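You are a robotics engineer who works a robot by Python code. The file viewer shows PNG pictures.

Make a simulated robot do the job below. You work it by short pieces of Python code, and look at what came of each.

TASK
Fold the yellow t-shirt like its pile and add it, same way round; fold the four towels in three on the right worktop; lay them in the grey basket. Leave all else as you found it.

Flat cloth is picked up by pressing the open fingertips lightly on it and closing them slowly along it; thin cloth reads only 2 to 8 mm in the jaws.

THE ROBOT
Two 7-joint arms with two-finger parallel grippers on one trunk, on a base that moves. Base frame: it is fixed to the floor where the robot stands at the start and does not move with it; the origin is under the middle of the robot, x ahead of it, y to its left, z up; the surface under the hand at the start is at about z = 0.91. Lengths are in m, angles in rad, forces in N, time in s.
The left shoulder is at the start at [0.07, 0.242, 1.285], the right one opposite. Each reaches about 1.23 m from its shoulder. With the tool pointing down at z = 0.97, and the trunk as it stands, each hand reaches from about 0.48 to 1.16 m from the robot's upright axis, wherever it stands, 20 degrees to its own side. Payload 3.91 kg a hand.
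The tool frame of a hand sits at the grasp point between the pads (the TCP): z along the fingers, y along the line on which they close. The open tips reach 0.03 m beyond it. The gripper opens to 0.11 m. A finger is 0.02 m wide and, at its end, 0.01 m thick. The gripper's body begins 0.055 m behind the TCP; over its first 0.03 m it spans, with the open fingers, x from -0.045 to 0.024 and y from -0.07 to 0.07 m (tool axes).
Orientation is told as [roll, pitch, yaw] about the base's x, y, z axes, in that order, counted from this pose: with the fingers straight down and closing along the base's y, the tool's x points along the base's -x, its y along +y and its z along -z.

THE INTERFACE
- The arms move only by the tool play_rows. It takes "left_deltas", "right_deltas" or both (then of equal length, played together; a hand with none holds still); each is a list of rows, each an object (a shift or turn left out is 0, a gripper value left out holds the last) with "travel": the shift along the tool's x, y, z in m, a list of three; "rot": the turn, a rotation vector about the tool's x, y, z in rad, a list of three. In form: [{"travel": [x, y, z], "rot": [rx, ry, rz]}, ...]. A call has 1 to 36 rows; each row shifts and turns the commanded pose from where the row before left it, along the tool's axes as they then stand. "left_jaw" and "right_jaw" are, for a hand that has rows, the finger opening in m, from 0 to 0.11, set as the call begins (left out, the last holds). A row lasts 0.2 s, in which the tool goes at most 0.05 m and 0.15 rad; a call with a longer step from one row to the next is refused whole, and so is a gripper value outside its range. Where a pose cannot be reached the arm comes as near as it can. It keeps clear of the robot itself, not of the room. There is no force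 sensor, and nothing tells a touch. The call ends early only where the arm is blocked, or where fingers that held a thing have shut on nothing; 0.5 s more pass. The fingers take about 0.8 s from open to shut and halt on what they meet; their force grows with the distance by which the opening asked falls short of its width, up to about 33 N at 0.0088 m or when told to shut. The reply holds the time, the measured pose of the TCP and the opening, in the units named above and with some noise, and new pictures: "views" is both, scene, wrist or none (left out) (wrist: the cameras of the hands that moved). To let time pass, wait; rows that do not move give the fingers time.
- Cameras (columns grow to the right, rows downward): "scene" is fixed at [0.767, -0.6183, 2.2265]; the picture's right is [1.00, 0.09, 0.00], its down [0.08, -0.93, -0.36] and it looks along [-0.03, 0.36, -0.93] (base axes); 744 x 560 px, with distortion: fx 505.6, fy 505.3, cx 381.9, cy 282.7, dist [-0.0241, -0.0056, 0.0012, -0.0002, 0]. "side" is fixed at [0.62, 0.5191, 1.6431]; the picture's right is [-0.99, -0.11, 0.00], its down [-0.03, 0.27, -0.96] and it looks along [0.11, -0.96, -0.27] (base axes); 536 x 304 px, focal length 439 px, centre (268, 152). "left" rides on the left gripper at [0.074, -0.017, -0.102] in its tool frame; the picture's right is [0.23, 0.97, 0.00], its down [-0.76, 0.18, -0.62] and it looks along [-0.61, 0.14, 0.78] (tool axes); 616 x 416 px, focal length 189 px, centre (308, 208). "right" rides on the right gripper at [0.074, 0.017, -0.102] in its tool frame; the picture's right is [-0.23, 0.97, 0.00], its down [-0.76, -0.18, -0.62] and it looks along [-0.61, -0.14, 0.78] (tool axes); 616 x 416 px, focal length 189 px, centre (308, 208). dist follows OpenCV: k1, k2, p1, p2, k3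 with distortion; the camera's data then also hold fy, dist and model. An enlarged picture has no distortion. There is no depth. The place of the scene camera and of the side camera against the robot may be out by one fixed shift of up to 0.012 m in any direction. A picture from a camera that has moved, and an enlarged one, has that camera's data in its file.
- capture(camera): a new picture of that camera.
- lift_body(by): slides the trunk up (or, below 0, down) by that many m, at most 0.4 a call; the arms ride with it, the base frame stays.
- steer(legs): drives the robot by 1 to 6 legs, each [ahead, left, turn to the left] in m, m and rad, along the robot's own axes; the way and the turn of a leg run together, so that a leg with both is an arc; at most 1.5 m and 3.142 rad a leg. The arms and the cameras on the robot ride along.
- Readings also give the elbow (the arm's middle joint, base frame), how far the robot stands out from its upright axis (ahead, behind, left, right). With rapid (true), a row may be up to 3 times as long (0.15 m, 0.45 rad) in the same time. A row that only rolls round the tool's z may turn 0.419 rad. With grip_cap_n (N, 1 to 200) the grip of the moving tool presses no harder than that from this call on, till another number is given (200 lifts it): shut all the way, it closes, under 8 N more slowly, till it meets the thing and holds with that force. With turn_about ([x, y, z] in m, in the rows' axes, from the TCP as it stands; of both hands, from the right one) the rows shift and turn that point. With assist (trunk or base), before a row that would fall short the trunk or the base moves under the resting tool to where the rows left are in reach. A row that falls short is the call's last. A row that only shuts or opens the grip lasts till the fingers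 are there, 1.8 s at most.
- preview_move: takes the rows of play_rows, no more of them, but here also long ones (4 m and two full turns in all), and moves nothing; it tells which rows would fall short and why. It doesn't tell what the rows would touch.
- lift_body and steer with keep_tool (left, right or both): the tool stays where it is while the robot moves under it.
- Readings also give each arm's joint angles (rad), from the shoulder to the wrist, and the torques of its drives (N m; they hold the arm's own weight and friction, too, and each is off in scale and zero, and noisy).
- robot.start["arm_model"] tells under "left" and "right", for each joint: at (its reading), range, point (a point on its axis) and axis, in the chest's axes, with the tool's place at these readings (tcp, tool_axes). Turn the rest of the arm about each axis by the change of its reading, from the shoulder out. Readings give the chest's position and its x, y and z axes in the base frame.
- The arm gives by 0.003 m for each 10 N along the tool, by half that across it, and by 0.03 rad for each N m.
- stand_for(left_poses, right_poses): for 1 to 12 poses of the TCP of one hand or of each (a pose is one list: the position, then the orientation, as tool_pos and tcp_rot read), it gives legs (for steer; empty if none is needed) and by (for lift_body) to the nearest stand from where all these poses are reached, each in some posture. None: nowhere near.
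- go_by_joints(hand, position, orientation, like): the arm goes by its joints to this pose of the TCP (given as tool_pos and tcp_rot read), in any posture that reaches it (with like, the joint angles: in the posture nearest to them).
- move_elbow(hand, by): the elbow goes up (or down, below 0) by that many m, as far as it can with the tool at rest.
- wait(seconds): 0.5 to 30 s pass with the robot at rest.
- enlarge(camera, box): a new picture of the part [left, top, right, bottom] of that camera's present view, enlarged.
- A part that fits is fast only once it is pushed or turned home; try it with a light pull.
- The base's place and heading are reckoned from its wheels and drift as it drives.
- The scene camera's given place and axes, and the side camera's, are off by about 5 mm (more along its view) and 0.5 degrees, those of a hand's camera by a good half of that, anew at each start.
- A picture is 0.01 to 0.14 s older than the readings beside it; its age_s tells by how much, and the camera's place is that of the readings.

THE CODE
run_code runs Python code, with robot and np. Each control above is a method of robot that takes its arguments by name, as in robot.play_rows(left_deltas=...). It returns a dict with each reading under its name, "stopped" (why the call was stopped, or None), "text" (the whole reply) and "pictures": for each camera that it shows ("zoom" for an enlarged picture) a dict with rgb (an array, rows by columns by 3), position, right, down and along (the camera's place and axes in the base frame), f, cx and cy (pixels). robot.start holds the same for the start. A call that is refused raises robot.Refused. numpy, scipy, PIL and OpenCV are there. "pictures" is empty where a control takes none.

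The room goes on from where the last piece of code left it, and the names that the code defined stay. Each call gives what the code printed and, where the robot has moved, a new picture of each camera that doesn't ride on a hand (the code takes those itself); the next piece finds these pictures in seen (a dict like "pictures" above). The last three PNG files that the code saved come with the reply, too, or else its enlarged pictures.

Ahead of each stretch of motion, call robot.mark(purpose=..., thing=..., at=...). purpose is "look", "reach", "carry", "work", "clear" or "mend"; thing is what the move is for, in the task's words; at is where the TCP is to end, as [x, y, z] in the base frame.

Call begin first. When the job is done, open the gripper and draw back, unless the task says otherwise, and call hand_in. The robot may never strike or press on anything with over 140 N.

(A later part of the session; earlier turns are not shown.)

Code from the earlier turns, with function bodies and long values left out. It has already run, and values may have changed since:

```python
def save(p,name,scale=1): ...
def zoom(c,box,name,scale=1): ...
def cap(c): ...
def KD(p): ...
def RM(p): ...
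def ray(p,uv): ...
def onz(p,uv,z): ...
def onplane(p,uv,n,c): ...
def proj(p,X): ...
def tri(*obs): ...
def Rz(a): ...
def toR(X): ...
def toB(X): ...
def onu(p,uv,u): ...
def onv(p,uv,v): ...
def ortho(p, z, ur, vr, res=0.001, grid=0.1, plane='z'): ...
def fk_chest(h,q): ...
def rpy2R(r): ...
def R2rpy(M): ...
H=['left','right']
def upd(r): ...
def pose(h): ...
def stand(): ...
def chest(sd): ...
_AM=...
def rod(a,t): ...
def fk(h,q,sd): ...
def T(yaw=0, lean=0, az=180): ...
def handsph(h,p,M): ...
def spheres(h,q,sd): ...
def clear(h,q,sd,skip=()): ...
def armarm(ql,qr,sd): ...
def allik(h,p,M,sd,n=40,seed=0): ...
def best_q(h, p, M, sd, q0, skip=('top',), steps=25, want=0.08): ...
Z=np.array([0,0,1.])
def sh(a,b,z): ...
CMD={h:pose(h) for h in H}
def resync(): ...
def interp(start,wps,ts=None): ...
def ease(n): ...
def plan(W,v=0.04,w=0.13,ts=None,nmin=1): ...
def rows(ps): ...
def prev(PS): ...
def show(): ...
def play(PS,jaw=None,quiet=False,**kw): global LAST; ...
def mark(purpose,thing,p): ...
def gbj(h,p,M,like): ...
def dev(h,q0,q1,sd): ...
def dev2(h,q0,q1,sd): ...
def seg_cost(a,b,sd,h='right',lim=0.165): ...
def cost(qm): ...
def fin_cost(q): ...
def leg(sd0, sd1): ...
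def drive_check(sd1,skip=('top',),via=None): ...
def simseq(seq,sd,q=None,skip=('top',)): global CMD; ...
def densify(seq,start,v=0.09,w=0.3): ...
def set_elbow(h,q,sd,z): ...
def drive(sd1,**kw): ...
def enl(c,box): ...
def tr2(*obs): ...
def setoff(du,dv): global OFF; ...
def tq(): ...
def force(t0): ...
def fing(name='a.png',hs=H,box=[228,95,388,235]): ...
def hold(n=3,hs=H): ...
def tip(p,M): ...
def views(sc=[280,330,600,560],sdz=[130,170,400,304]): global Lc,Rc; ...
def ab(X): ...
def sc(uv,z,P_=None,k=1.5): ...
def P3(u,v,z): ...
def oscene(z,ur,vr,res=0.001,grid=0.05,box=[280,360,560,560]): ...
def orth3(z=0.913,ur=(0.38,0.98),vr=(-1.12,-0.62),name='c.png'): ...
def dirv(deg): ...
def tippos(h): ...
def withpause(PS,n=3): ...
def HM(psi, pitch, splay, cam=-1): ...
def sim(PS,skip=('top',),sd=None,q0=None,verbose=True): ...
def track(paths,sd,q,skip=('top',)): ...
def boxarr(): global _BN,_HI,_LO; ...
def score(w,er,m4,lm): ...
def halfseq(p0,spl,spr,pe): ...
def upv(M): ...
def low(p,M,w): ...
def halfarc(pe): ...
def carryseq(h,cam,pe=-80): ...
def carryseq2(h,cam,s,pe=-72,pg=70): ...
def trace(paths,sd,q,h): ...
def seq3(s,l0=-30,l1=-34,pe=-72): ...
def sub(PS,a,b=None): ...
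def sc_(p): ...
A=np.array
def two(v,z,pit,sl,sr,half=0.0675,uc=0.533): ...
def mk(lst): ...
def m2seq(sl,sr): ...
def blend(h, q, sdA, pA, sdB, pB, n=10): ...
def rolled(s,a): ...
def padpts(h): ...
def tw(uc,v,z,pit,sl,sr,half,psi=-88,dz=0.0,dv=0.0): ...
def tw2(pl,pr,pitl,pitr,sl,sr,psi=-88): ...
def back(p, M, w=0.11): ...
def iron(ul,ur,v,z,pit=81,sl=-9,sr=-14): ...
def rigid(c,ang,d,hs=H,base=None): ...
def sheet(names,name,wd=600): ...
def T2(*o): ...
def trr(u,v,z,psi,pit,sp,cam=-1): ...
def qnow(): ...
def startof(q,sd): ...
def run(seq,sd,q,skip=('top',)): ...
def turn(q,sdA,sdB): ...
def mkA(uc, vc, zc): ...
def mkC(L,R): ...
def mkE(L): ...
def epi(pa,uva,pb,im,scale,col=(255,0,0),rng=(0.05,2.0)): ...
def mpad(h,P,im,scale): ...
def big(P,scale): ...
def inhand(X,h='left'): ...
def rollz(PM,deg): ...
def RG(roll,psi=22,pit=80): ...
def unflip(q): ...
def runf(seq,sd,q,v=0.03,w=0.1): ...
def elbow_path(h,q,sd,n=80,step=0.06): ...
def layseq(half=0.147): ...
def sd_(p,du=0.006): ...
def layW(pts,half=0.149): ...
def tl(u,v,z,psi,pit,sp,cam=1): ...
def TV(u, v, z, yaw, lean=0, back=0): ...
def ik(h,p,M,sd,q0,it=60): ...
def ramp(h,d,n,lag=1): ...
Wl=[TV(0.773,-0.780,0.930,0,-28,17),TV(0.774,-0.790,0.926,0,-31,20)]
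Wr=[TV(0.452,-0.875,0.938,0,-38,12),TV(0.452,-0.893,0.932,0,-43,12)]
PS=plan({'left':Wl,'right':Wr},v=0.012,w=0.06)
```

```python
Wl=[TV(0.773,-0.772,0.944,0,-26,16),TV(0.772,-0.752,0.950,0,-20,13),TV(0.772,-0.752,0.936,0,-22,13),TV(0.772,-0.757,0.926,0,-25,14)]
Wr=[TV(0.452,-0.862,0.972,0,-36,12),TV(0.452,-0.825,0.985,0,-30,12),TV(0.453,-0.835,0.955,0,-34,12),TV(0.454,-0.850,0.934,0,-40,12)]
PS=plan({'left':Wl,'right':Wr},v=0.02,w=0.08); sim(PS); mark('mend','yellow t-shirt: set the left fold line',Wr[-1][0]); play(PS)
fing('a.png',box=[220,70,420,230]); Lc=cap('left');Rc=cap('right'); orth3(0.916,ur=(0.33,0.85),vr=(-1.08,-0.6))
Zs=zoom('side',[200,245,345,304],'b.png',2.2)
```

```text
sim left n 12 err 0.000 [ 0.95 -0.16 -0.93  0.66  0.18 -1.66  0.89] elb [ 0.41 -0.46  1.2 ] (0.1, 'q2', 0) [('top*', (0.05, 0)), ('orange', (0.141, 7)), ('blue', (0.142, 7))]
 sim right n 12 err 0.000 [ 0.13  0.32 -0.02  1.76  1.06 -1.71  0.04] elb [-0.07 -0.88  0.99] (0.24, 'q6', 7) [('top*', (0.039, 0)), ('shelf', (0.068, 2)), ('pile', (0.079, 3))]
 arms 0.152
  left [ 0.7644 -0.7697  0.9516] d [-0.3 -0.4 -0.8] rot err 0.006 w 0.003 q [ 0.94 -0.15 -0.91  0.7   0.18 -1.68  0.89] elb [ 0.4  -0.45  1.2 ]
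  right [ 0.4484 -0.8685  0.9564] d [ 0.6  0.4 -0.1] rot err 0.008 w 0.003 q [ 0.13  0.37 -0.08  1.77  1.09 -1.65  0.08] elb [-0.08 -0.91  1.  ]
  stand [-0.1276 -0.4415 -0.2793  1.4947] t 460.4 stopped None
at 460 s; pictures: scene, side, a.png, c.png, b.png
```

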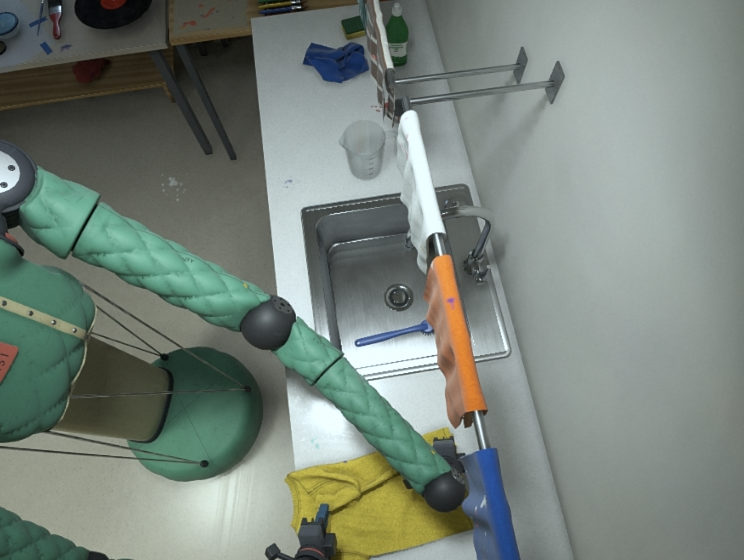

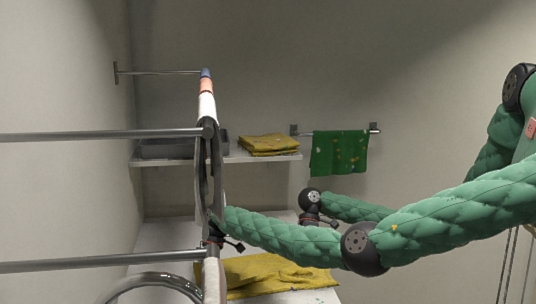

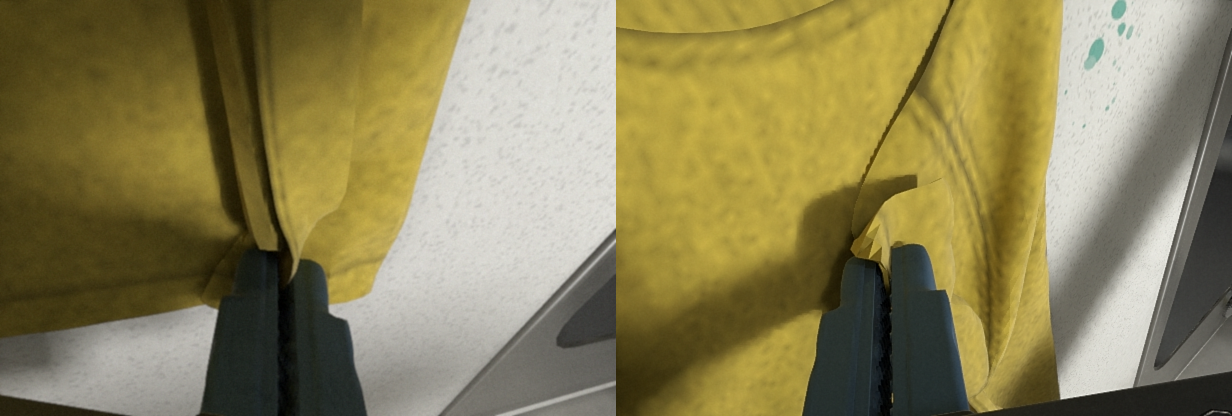

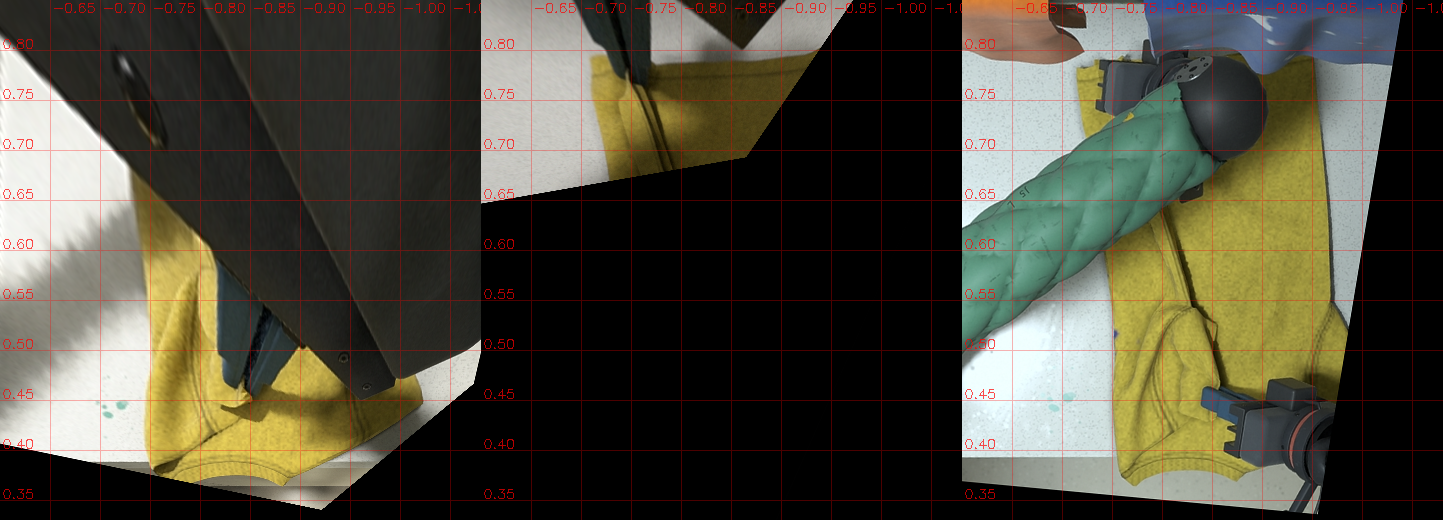

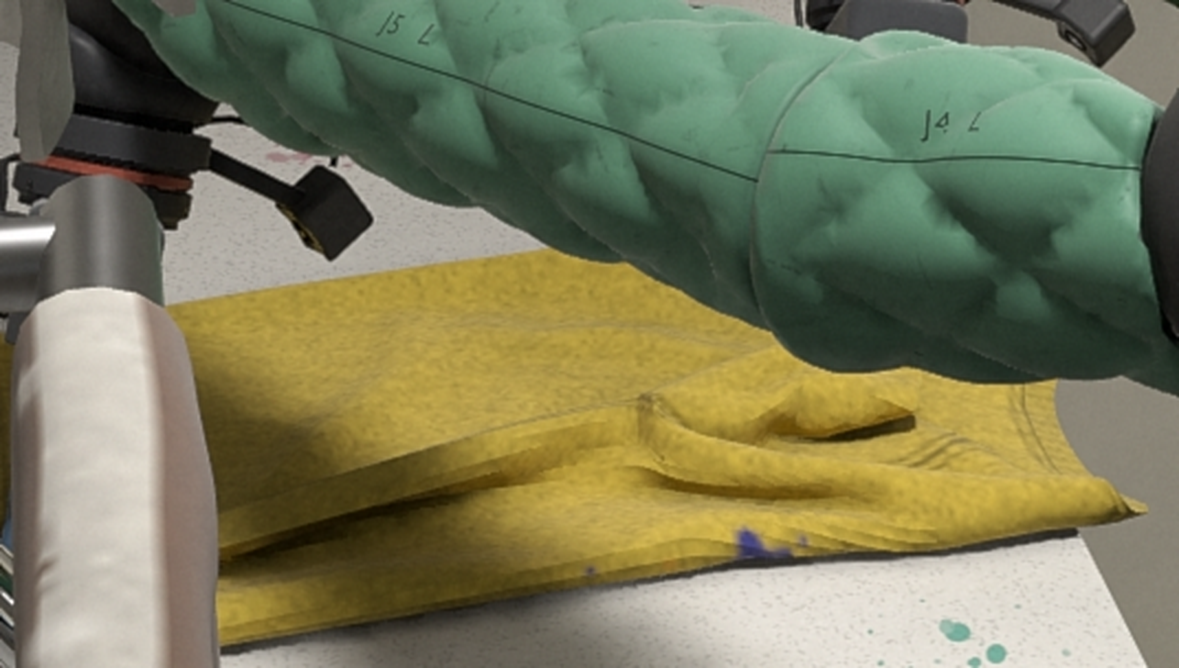

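```python
Wl=[TV(0.772,-0.762,0.936,0,-22,14),TV(0.772,-0.775,0.962,0,-14,14),TV(0.772,-0.80,0.985,0,-5,14)]
Wr=[TV(0.454,-0.860,0.942,0,-36,12),TV(0.455,-0.875,0.968,0,-22,13),TV(0.46,-0.885,0.99,0,-6,15)]
PS=withpause(plan({'left':Wl,'right':Wr},v=0.022,w=0.12),3); sim(PS); mark('clear','yellow t-shirt',Wr[-1][0]); play(PS,jaw=0.034,grip_cap_n=200)
views(); orth3(0.916,ur=(0.33,0.85),vr=(-1.08,-0.6))
```

```text
sim left n 10 err 0.000 [ 0.9  -0.1  -0.78  0.92  0.28 -1.6   0.92] elb [ 0.41 -0.42  1.18] (0.22, 'q2', 3) [('top*', (0.063, 3)), ('blue', (0.1, 10)), ('orange', (0.106, 10))]
 sim right n 10 err 0.000 [ 0.2   0.5  -0.27  1.98  0.64 -1.7   0.21] elb [-0.06 -0.97  1.03] (0.31, 'q6', 10) [('top*', (0.047, 3)), ('shelf', (0.093, 5)), ('pile', (0.099, 5))]
 arms 0.155
  left [ 0.7644 -0.8026  1.0135] d [-0.3 -0.1 -0.5] rot err 0.004 w 0.034 q [ 0.9  -0.08 -0.79  0.95  0.3  -1.61  0.93] elb [ 0.41 -0.41  1.18]
  right [ 0.453  -0.8881  1.0188] d [ 0.7 -0.1 -0. ] rot err 0.004 w 0.034 q [ 0.21  0.5  -0.28  1.99  0.64 -1.71  0.21] elb [-0.07 -0.97  1.03]
  stand [-0.1276 -0.4414 -0.2793  1.4938] t 463.5 stopped None
at 463 s; pictures: scene, side, a.png, b.png, c.png
```

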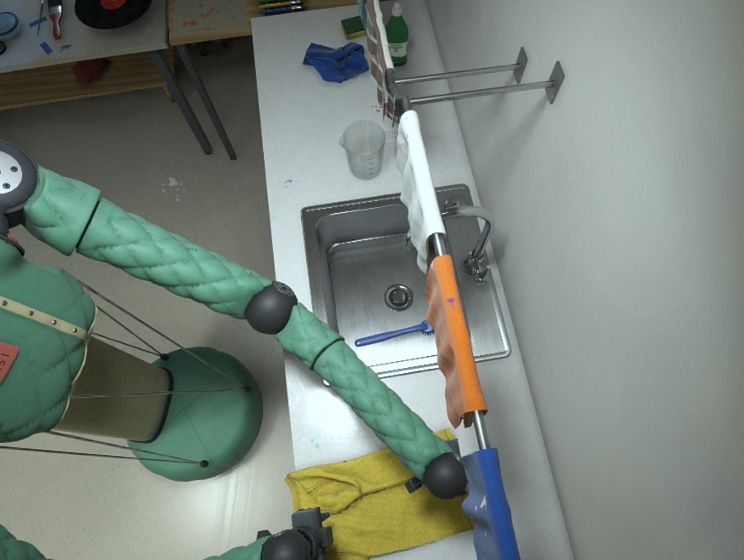

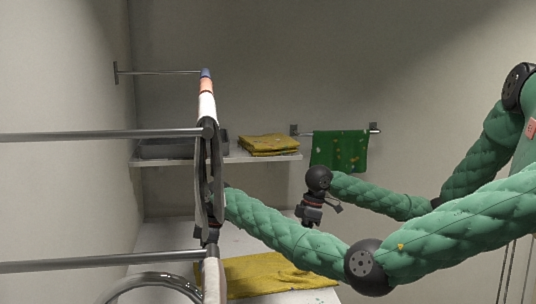

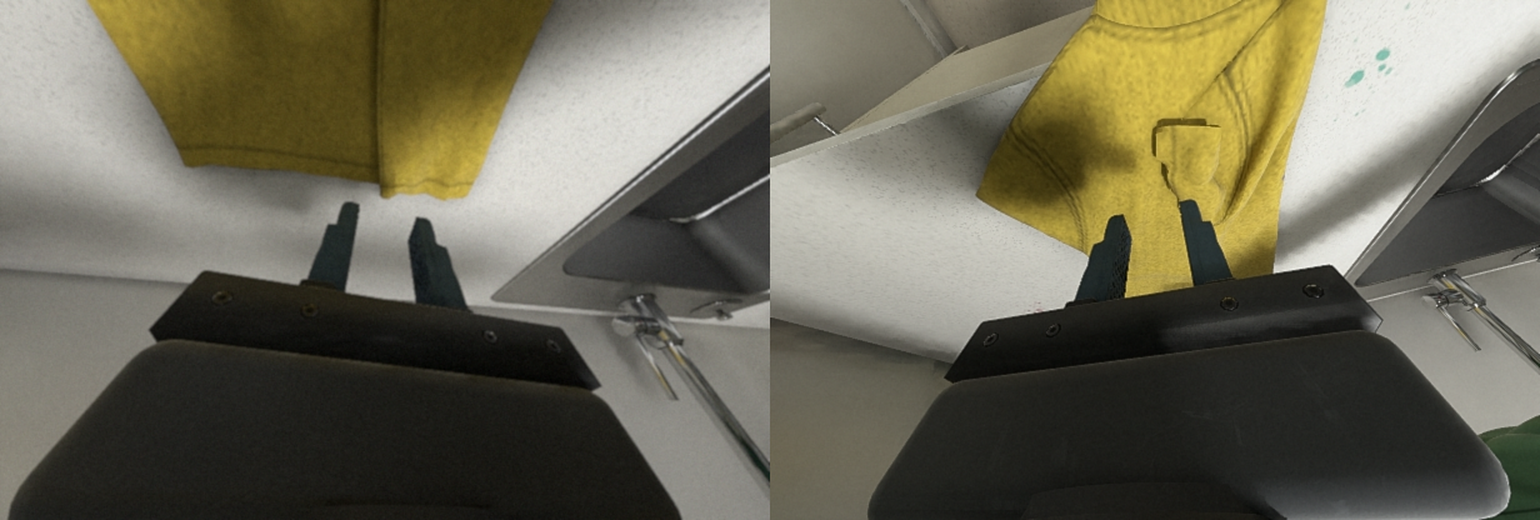

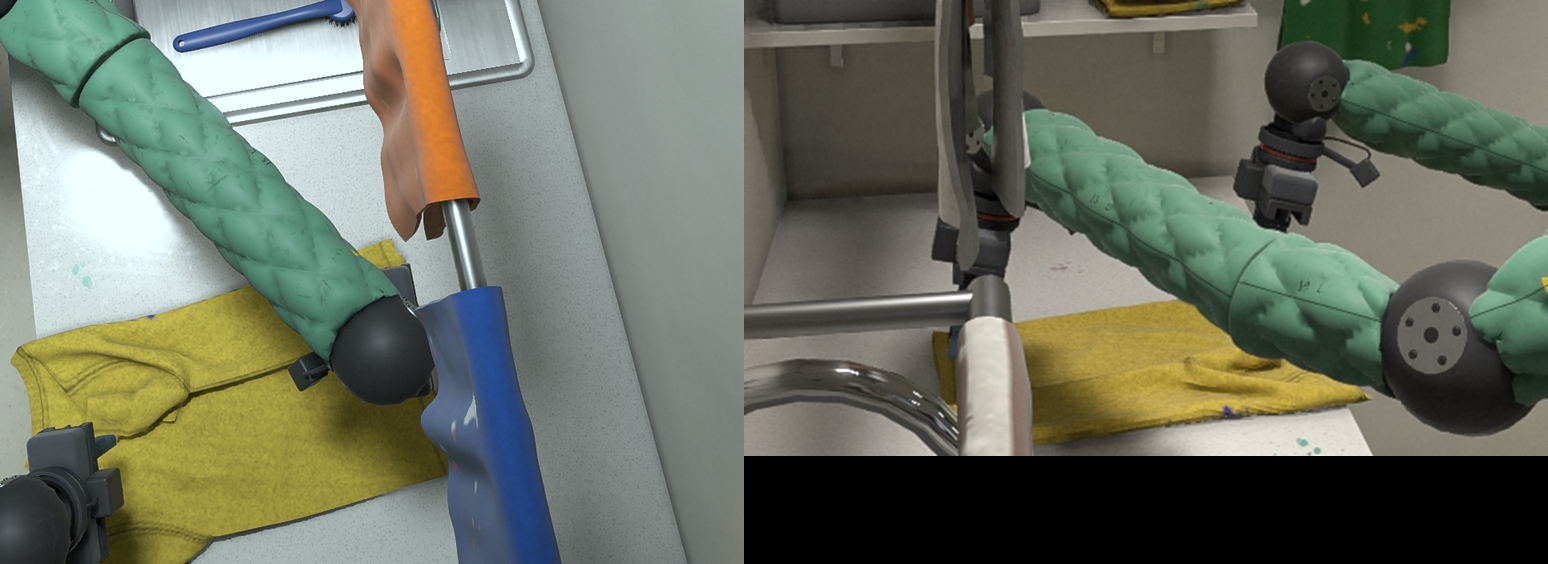

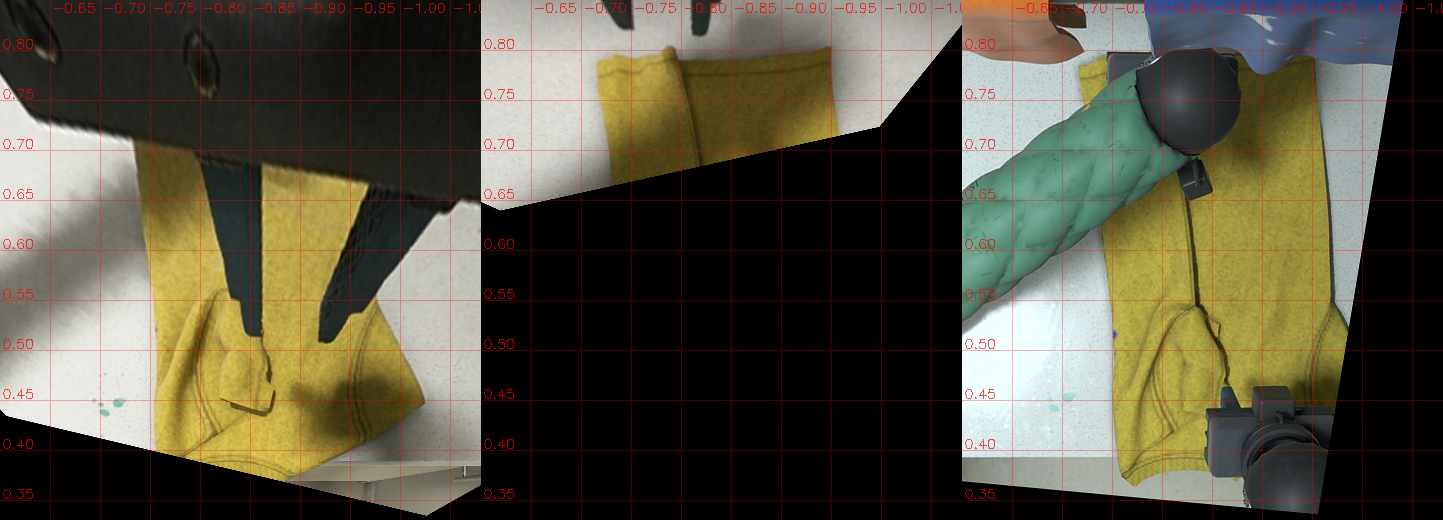

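```python
def track(paths,sd,q,skip=('top',)):
    q={h:np.array(q[h]) for h in H}; w=(9,''); er=0; m4=9; lm=(9,'')
    for i,d in enumerate(paths):
        for h in d:
            q[h],e=ik(h,*d[h],sd,q[h],12); er=max(er,e); m4=min(m4,q[h][3])
            rg=_AM[h]['rg']; m=np.minimum(q[h]-rg[:,0],rg[:,1]-q[h])
            if m.min()<lm[0]: lm=(round(float(m.min()),2),h[0]+' q%d %d'%(m.argmin()+1,i))
            C,Rr=spheres(h,q[h],sd)
            ds=np.linalg.norm(np.maximum(np.maximum(_LO[:,None]-C,C-_HI[:,None]),0),axis=2)-Rr
            ds[0,:12]+=0.04
            for s in skip:
                if s!='top': ds[_BN.index(s)]=9
            k=np.unravel_index(ds.argmin(),ds.shape)
            if ds[k]<w[0]: w=(round(float(ds[k]),3),h[0]+' '+_BN[k[0]]+' %d'%i)
        a=armarm(q['left'],q['right'],sd)+0.025
        if a<w[0]: w=(round(float(a),3),'arms %d'%i)
    return w,round(float(er),3),round(float(m4),2),lm,q
vl,vr=-0.775,-0.885
def seqR():
    return [('pinch2',{'left':[TV(0.775,-0.94,0.96,4,0,8),TV(0.775,-0.94,0.911,4,0,5)],'right':[TV(0.46,-0.99,0.96,4,5,12),TV(0.46,-1.005,0.911,4,0,8)]}),
     ('fold2',{'left':[TV(0.775,-0.88,0.95,4,12,8),TV(0.775,-0.84,0.925,4,25,10)],'right':[TV(0.46,-0.92,1.0,4,15,14),TV(0.46,-0.83,0.93,4,25,14)]}),
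     ('toclamp',{'left':[tip(P3(0.6,-0.76,1.0),T(-45,25,135)),tl(0.35,vl,0.93,4,55,20)],'right':[tip(P3(0.42,-0.87,0.99),T(45,25)),trr(0.35,vr,0.93,4,55,-6)]}),
     ('clamp',{'left':[tl(0.385,vl,0.91,4,62,20)],'right':[trr(0.385,vr,0.91,4,62,-6)]}),
     ('half',{'left':[tl(0.44,vl,1.04,4,42,20),tl(0.58,vl+0.015,1.08,4,12,20),tl(0.765,vl+0.03,0.94,4,-15,20)],'right':[trr(0.44,vr,1.04,4,42,-5),trr(0.58,vr+0.015,1.08,4,12,-5),trr(0.765,vr+0.03,0.94,4,-15,-4)]})]
q=qnow(); s0=stand(); res=[]
for du in (0,0.04):
  for dv in (0,-0.06,-0.12):
    for dh in (0,-0.1):
      for z in (1.494,1.42):
        sd=s0+A([du,dv,dh,0]); sd[3]=z; q2=turn(q,s0,sd)
        w,er,m4,lm,_=run(seqR(),sd,q2); res.append((score(w,er,m4,lm),(du,dv,dh,z),w,er,m4,lm))
res.sort(key=lambda r:-r[0])
for r in res: print(r)
```

```text
(0.053, (0, -0.06, -0.1, 1.494), (0.029, 'r grail 21'), 0.0, 0.46, (0.16, 'r q6 6'))
(0.043, (0.04, 0, -0.1, 1.494), (0.045, 'r blue 23'), 0.0, 0.33, (0.08, 'l q2 3'))
(0.043, (0.04, 0, -0.1, 1.42), (0.032, 'l top 10'), 0.0, 0.61, (0.07, 'r q6 6'))
(0.041, (0.04, -0.06, -0.1, 1.494), (0.019, 'r grail 21'), 0.0, 0.73, (0.15, 'r q6 6'))
(0.038, (0, -0.06, -0.1, 1.42), (0.034, 'l top 16'), 0.0, 0.66, (0.03, 'r q6 6'))
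(0.029, (0, -0.06, 0, 1.42), (0.026, 'r green 21'), 0.0, 0.49, (0.02, 'r q6 6'))
(0.024, (0.04, -0.06, 0, 1.494), (0.009, 'r grail 21'), 0.0, 0.53, (0.1, 'l q2 3'))
(0.022, (0, 0, -0.1, 1.42), (0.044, 'l top 10'), 0.0, 0.24, (0.07, 'l q2 3'))
(0.019, (0.04, 0, 0, 1.42), (0.034, 'l tap 26'), 0.0, 0.31, (0.02, 'l q2 2'))
(0.016, (0.04, -0.06, -0.1, 1.42), (0.013, 'r green 21'), 0.0, 0.87, (0.02, 'r q6 6'))
(0.011, (0, -0.12, -0.1, 1.494), (-0.005, 'r grail 21'), 0.0, 0.51, (0.11, 'r q6 6'))
(0.005, (0.04, -0.06, 0, 1.42), (0.002, 'r green 21'), 0.0, 0.73, (0.02, 'r q6 6'))
(-0.001, (0, -0.12, 0, 1.494), (-0.016, 'r green 21'), 0.0, 0.61, (0.1, 'r q6 6'))
(-0.005, (0.04, -0.12, -0.1, 1.494), (-0.019, 'r green 21'), 0.0, 0.8, (0.09, 'r q6 6'))
(-0.018, (0.04, -0.12, 0, 1.494), (-0.03, 'r green 21'), 0.0, 0.81, (0.08, 'r q6 6'))
(-0.035, (0, 0, -0.1, 1.494), (0.045, 'r blue 23'), 0.02, 0.25, (0.07, 'l q2 2'))
(-0.037, (0, -0.06, 0, 1.494), (0.012, 'l orange 24'), 0.007, 0.21, (0.07, 'l q2 3'))
(-0.042, (0, 0, 0, 1.42), (0.045, 'r blue 23'), 0.023, 0.29, (0.03, 'l q2 1'))
(-0.044, (0, -0.12, -0.1, 1.42), (-0.047, 'r green 21'), 0.0, 0.7, (0.02, 'r q6 5'))
(-0.054, (0, -0.12, 0, 1.42), (-0.06, 'r green 21'), 0.0, 0.78, (0.04, 'r q6 7'))
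(-0.056, (0.04, -0.12, 0, 1.42), (-0.062, 'r green 21'), 0.0, 0.94, (0.04, 'r q6 7'))
(-0.059, (0.04, -0.12, -0.1, 1.42), (-0.062, 'r green 21'), 0.0, 0.93, (0.02, 'r q6 6'))
(-0.089, (0.04, 0, 0, 1.494), (-0.015, 'l orange 24'), 0.021, 0.33, (0.02, 'l q2 16'))
(-0.096, (0, 0, 0, 1.494), (0.045, 'r blue 23'), 0.042, 0.29, (0.05, 'l q2 1'))
at 463 s; pictures: none, as the robot has not moved
```

```python
sdN=s0+A([0.005,-0.055,-0.1,0]); drive_check(sdN)
mark('reach','yellow t-shirt',P3(0.42,-1.0,1.02)); r=drive(sdN); sdW=stand()
views(); orth3(0.915,ur=(0.33,0.85),vr=(-1.1,-0.6))
```

```text
[(('right', 'shelf'), 0.061), (('right', 'pile'), 0.063), (('left', 'blue'), 0.098), (('left', 'orange'), 0.102), (('left', 'pile'), 0.106)]
  left [ 0.7287 -0.9514  1.0114] d [0. 0. 0.] rot err 0.000 w 0.034 q [ 0.9  -0.08 -0.79  0.94  0.3  -1.6   0.93] elb [ 0.41 -0.53  1.18]
  right [ 0.41   -1.004   1.0156] d [0. 0. 0.] rot err 0.000 w 0.034 q [ 0.2   0.5  -0.28  1.99  0.63 -1.7   0.21] elb [-0.12 -1.03  1.03]
  stand [-0.1211 -0.4949 -0.3813  1.4937] t 465.1 stopped None
at 465 s; pictures: scene, side, a.png, b.png, c.png
```

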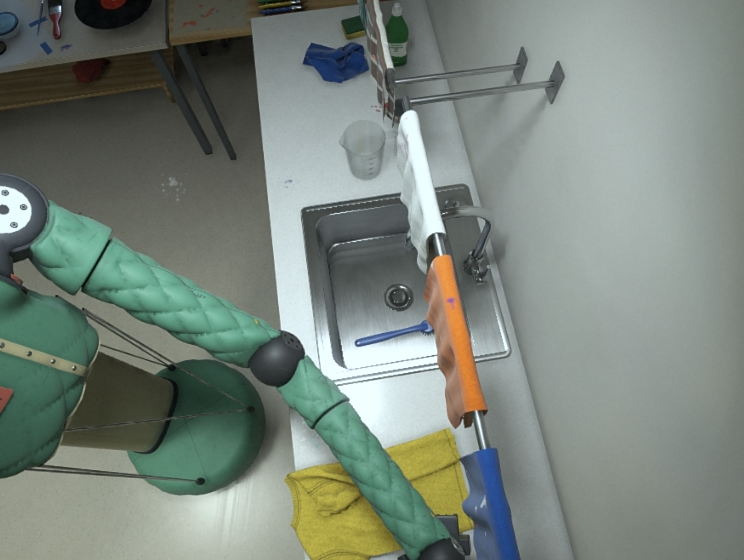

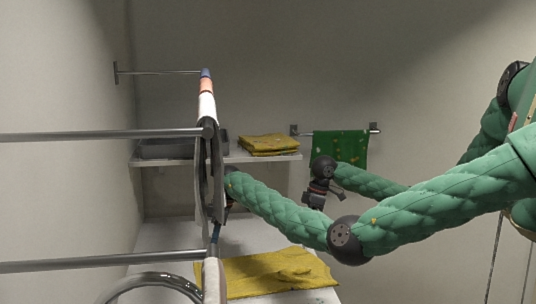

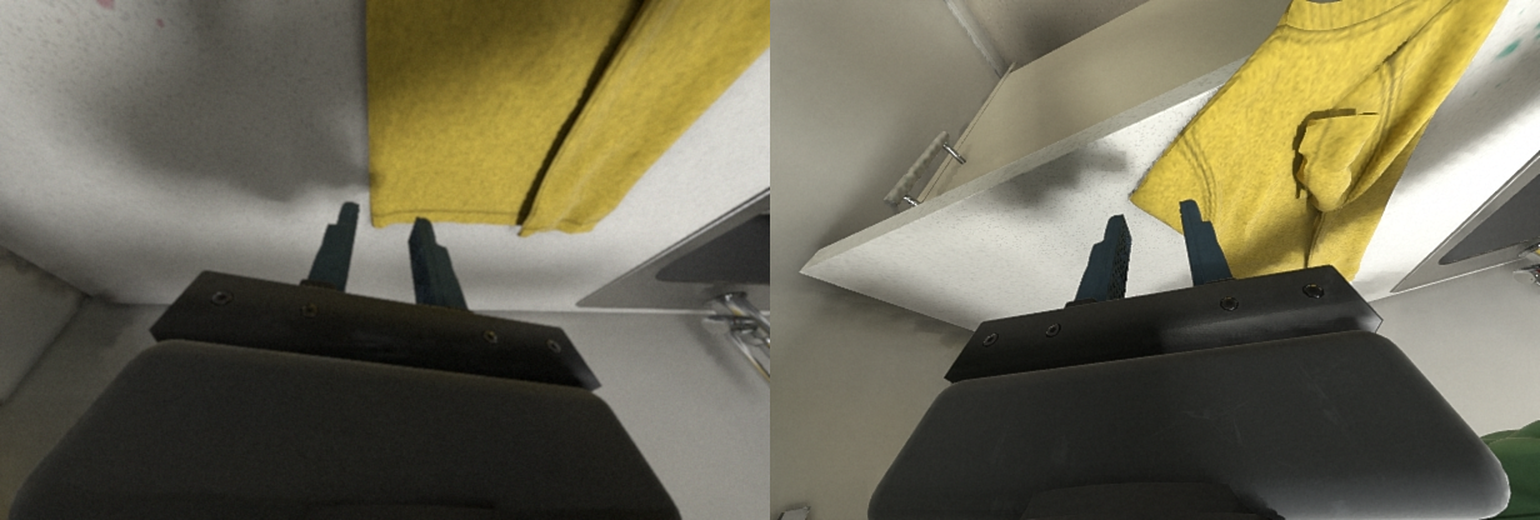

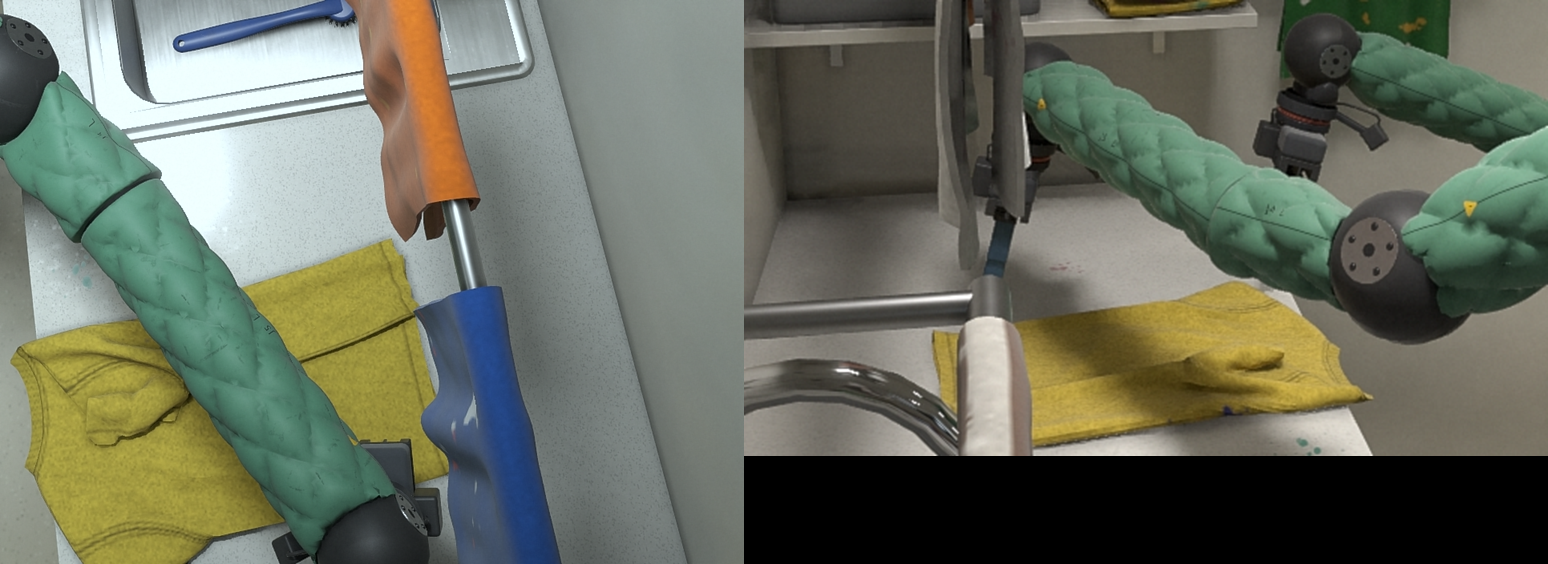

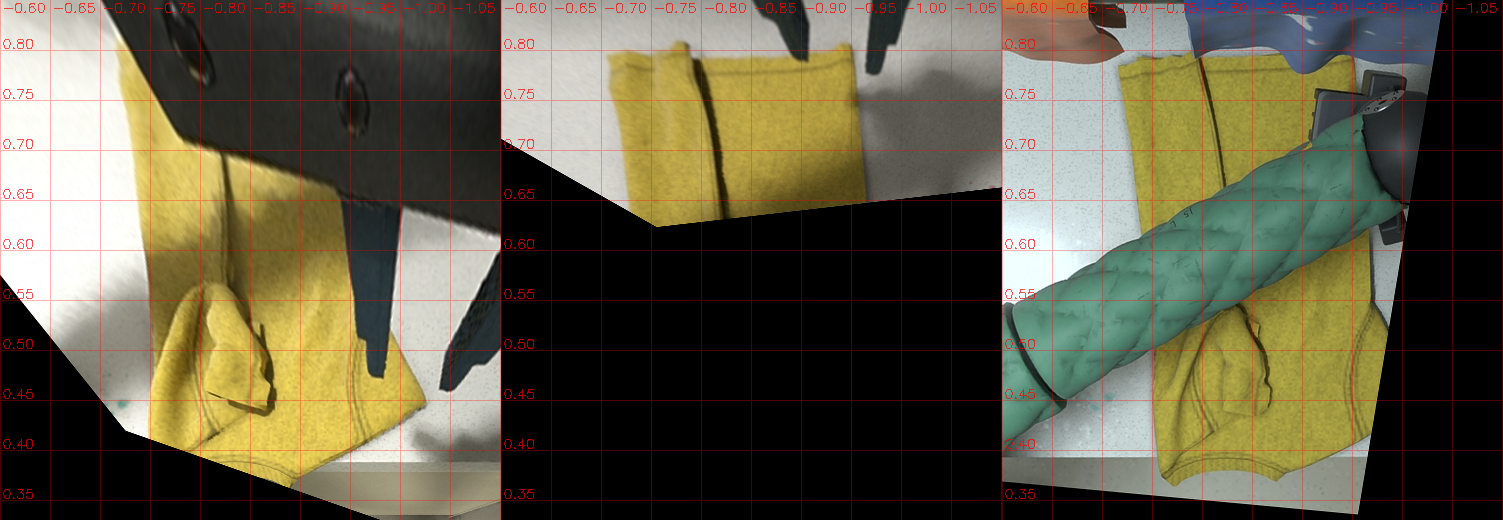

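```python
Zr=zoom('right',[400,0,600,200],'a.png',2.2)
Zs=zoom('side',[255,255,340,300],'b.png',2.2)
Zc=zoom('scene',[280,450,380,545],'c.png',1.4)
```

```text
at 465 s; pictures: a.png, b.png, c.png
```

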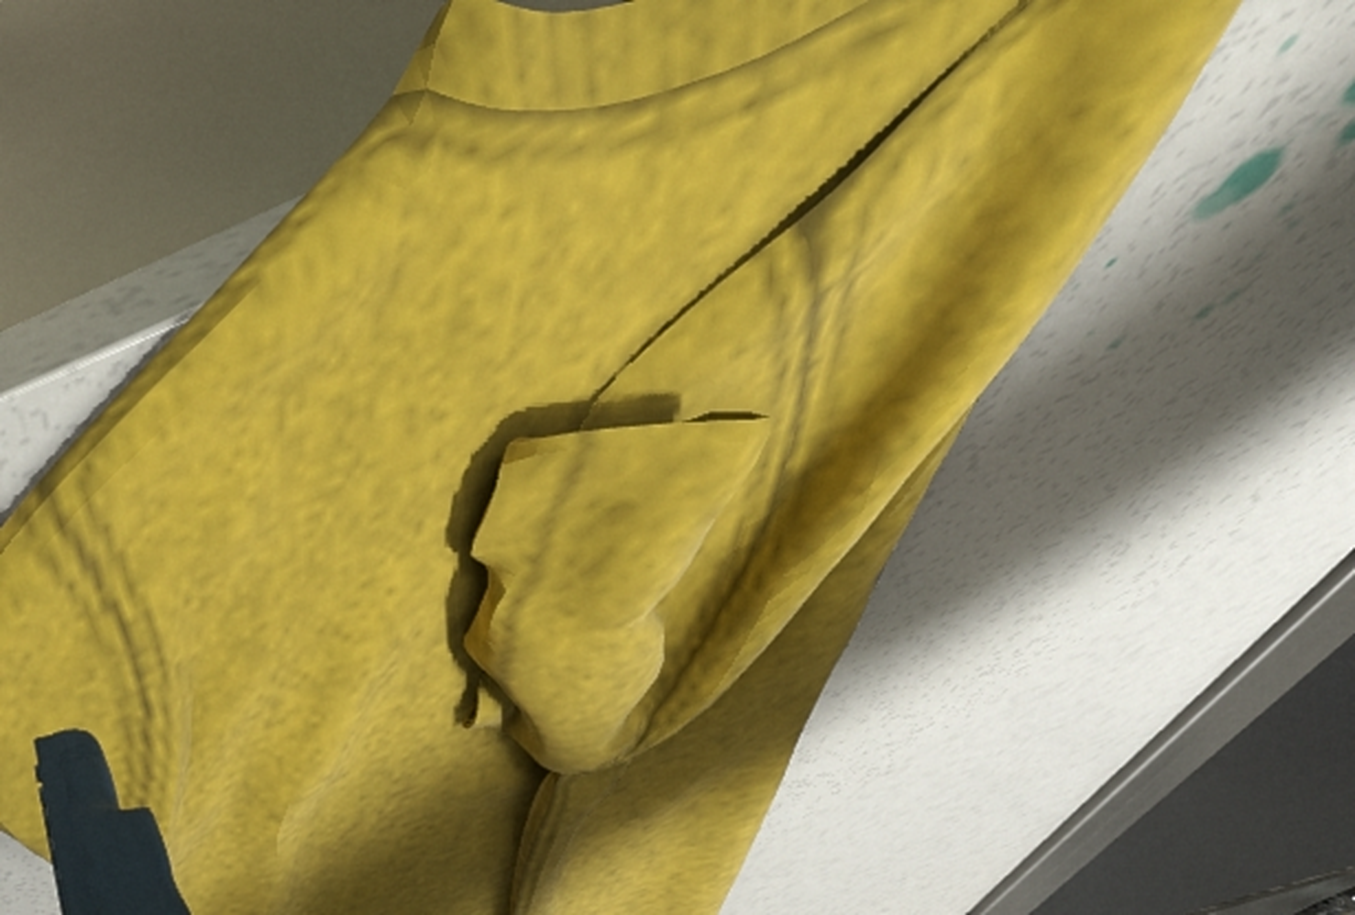

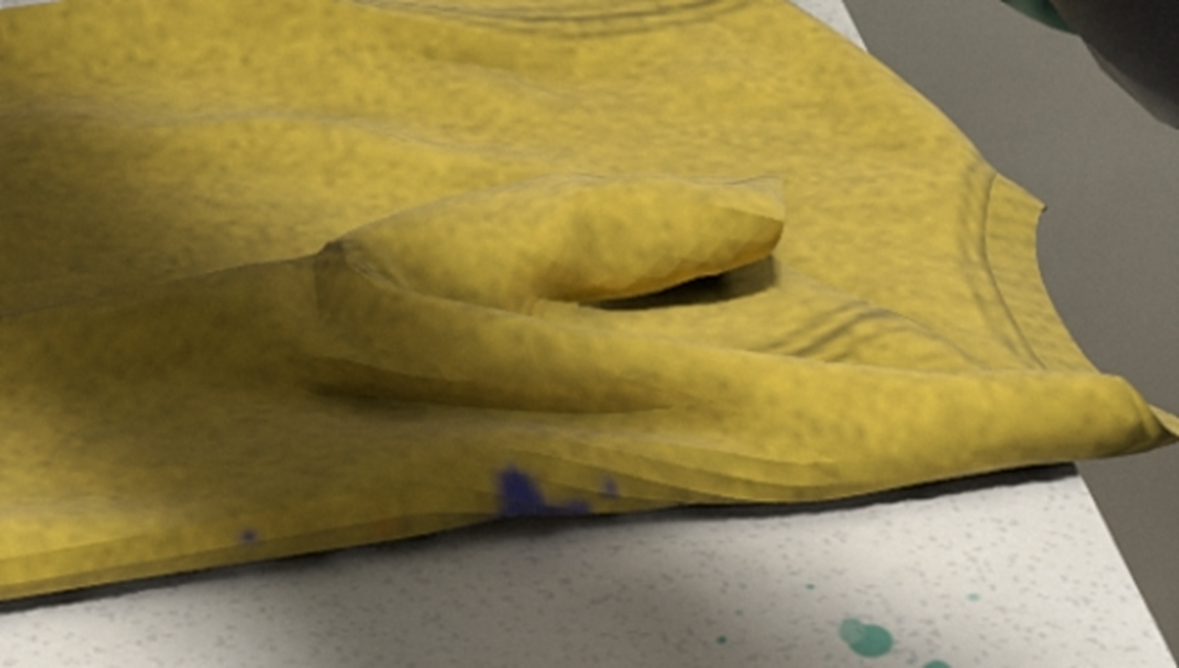

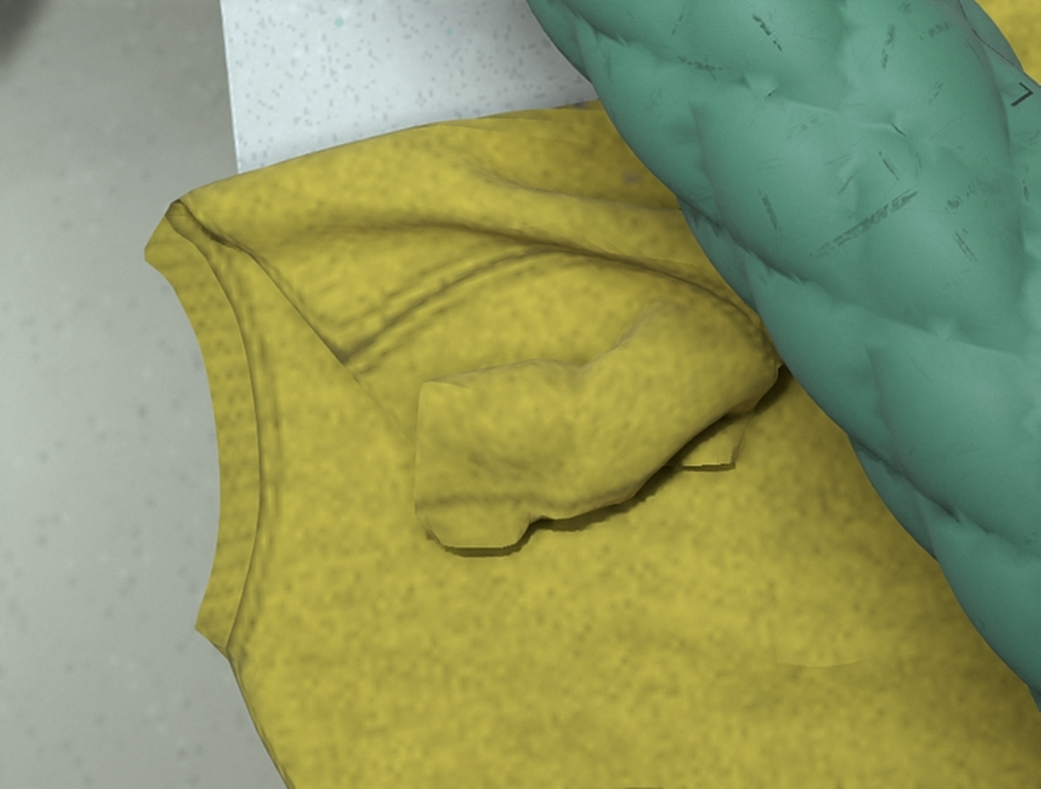

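```python
e=dirv(29+90); edge=P3(0.466,-1.0155,0)
gr=edge+0.012*e+0.9125*Z; gl=P3(0.776,-0.9385,0.9110)
W={'left':[TV(0.765,-0.94,0.945,3,0,8),TV(*(gl+0.007*Z),4,0,4),TV(*gl,4,0,3)],'right':[tip(P3(0.448,-1.002,0.95),T(20,11,200)),tip(gr+0.009*Z,T(29,7,209)),tip(gr,T(29,5,209))]}
PS=plan(W,v=0.025); sim(PS); mark('reach','yellow t-shirt',W['right'][-1][0]); play(PS,jaw={'left':0.03,'right':0.034}); fing('a.png')
```

```text
sim left n 7 err 0.000 [ 1.02 -0.2  -0.65  0.45  0.41 -1.39  0.91] elb [ 0.43 -0.59  1.24] (0.18, 'q2', 7) [('top*', (0.082, 7)), ('shelf', (0.093, 0)), ('pile', (0.093, 0))]
 sim right n 7 err 0.000 [ 0.38  0.55 -0.53  1.72  0.7  -1.67 -0.34] elb [-0.05 -1.07  1.07] (0.32, 'q6', 1) [('shelf', (0.042, 3)), ('pile', (0.045, 3)), ('top*', (0.084, 7))]
 arms 0.154
  left [ 0.7739 -0.9346  0.9437] d [-0.5  3.9  2.7] rot err 0.003 w 0.03 q [ 0.98 -0.16 -0.65  0.55  0.4  -1.43  0.92] elb [ 0.42 -0.57  1.22]
  right [ 0.4579 -1.0028  0.9451] d [0.  3.5 2.7] rot err 0.001 w 0.034 q [ 0.38  0.55 -0.55  1.74  0.69 -1.69 -0.32] elb [-0.06 -1.07  1.07]
  stand [-0.121  -0.4945 -0.3813  1.4939] t 467.6 stopped None
at 468 s; pictures: scene, side, a.png
```

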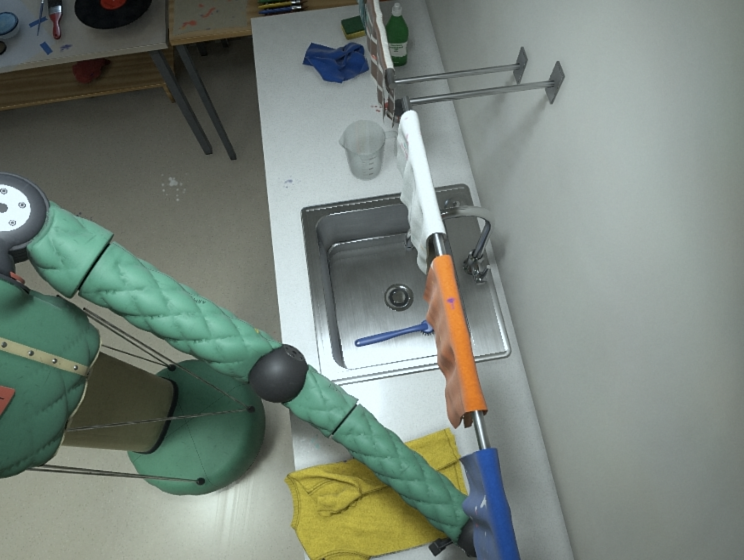

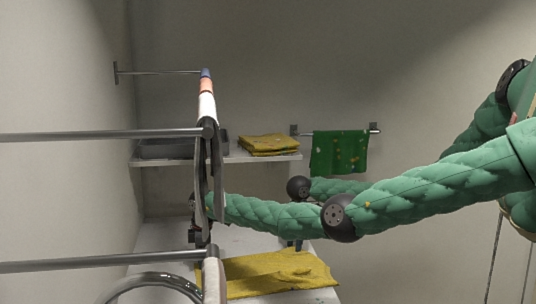

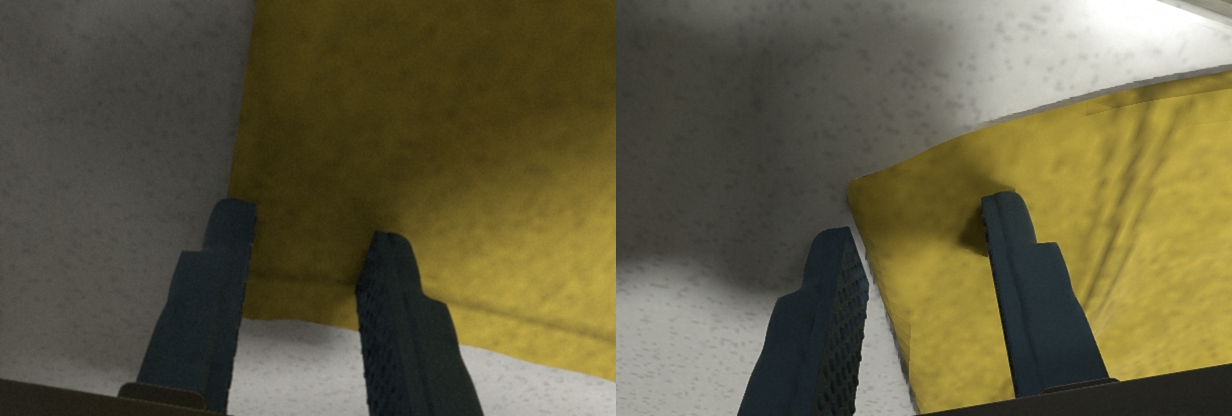

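```python
mark('work','yellow t-shirt',CMD['left'][0]); n=6
play({'left':ramp('left',[-0.001,0.011,0.0007],n,0),'right':ramp('right',0.011*e+0.001*Z,n,0)},jaw=0.0,grip_cap_n=7.5); fing('a.png'); Lc=cap('left');Rc=cap('right'); orth3(0.915,ur=(0.33,0.85),vr=(-1.1,-0.6))
```

```text
left [ 0.7734 -0.9224  0.944 ] d [-0.   5.1  2.3] rot err 0.005 w 0.0025 q [ 0.95 -0.13 -0.64  0.62  0.4  -1.46  0.92] elb [ 0.42 -0.55  1.21]
  right [ 0.4526 -0.9939  0.9454] d [-0.   2.8  2. ] rot err 0.002 w 0.004 q [ 0.37  0.55 -0.55  1.76  0.69 -1.69 -0.31] elb [-0.06 -1.07  1.07]
  stand [-0.121  -0.4945 -0.3813  1.4938] t 470.0 stopped None
at 470 s; pictures: scene, side, a.png, c.png
```

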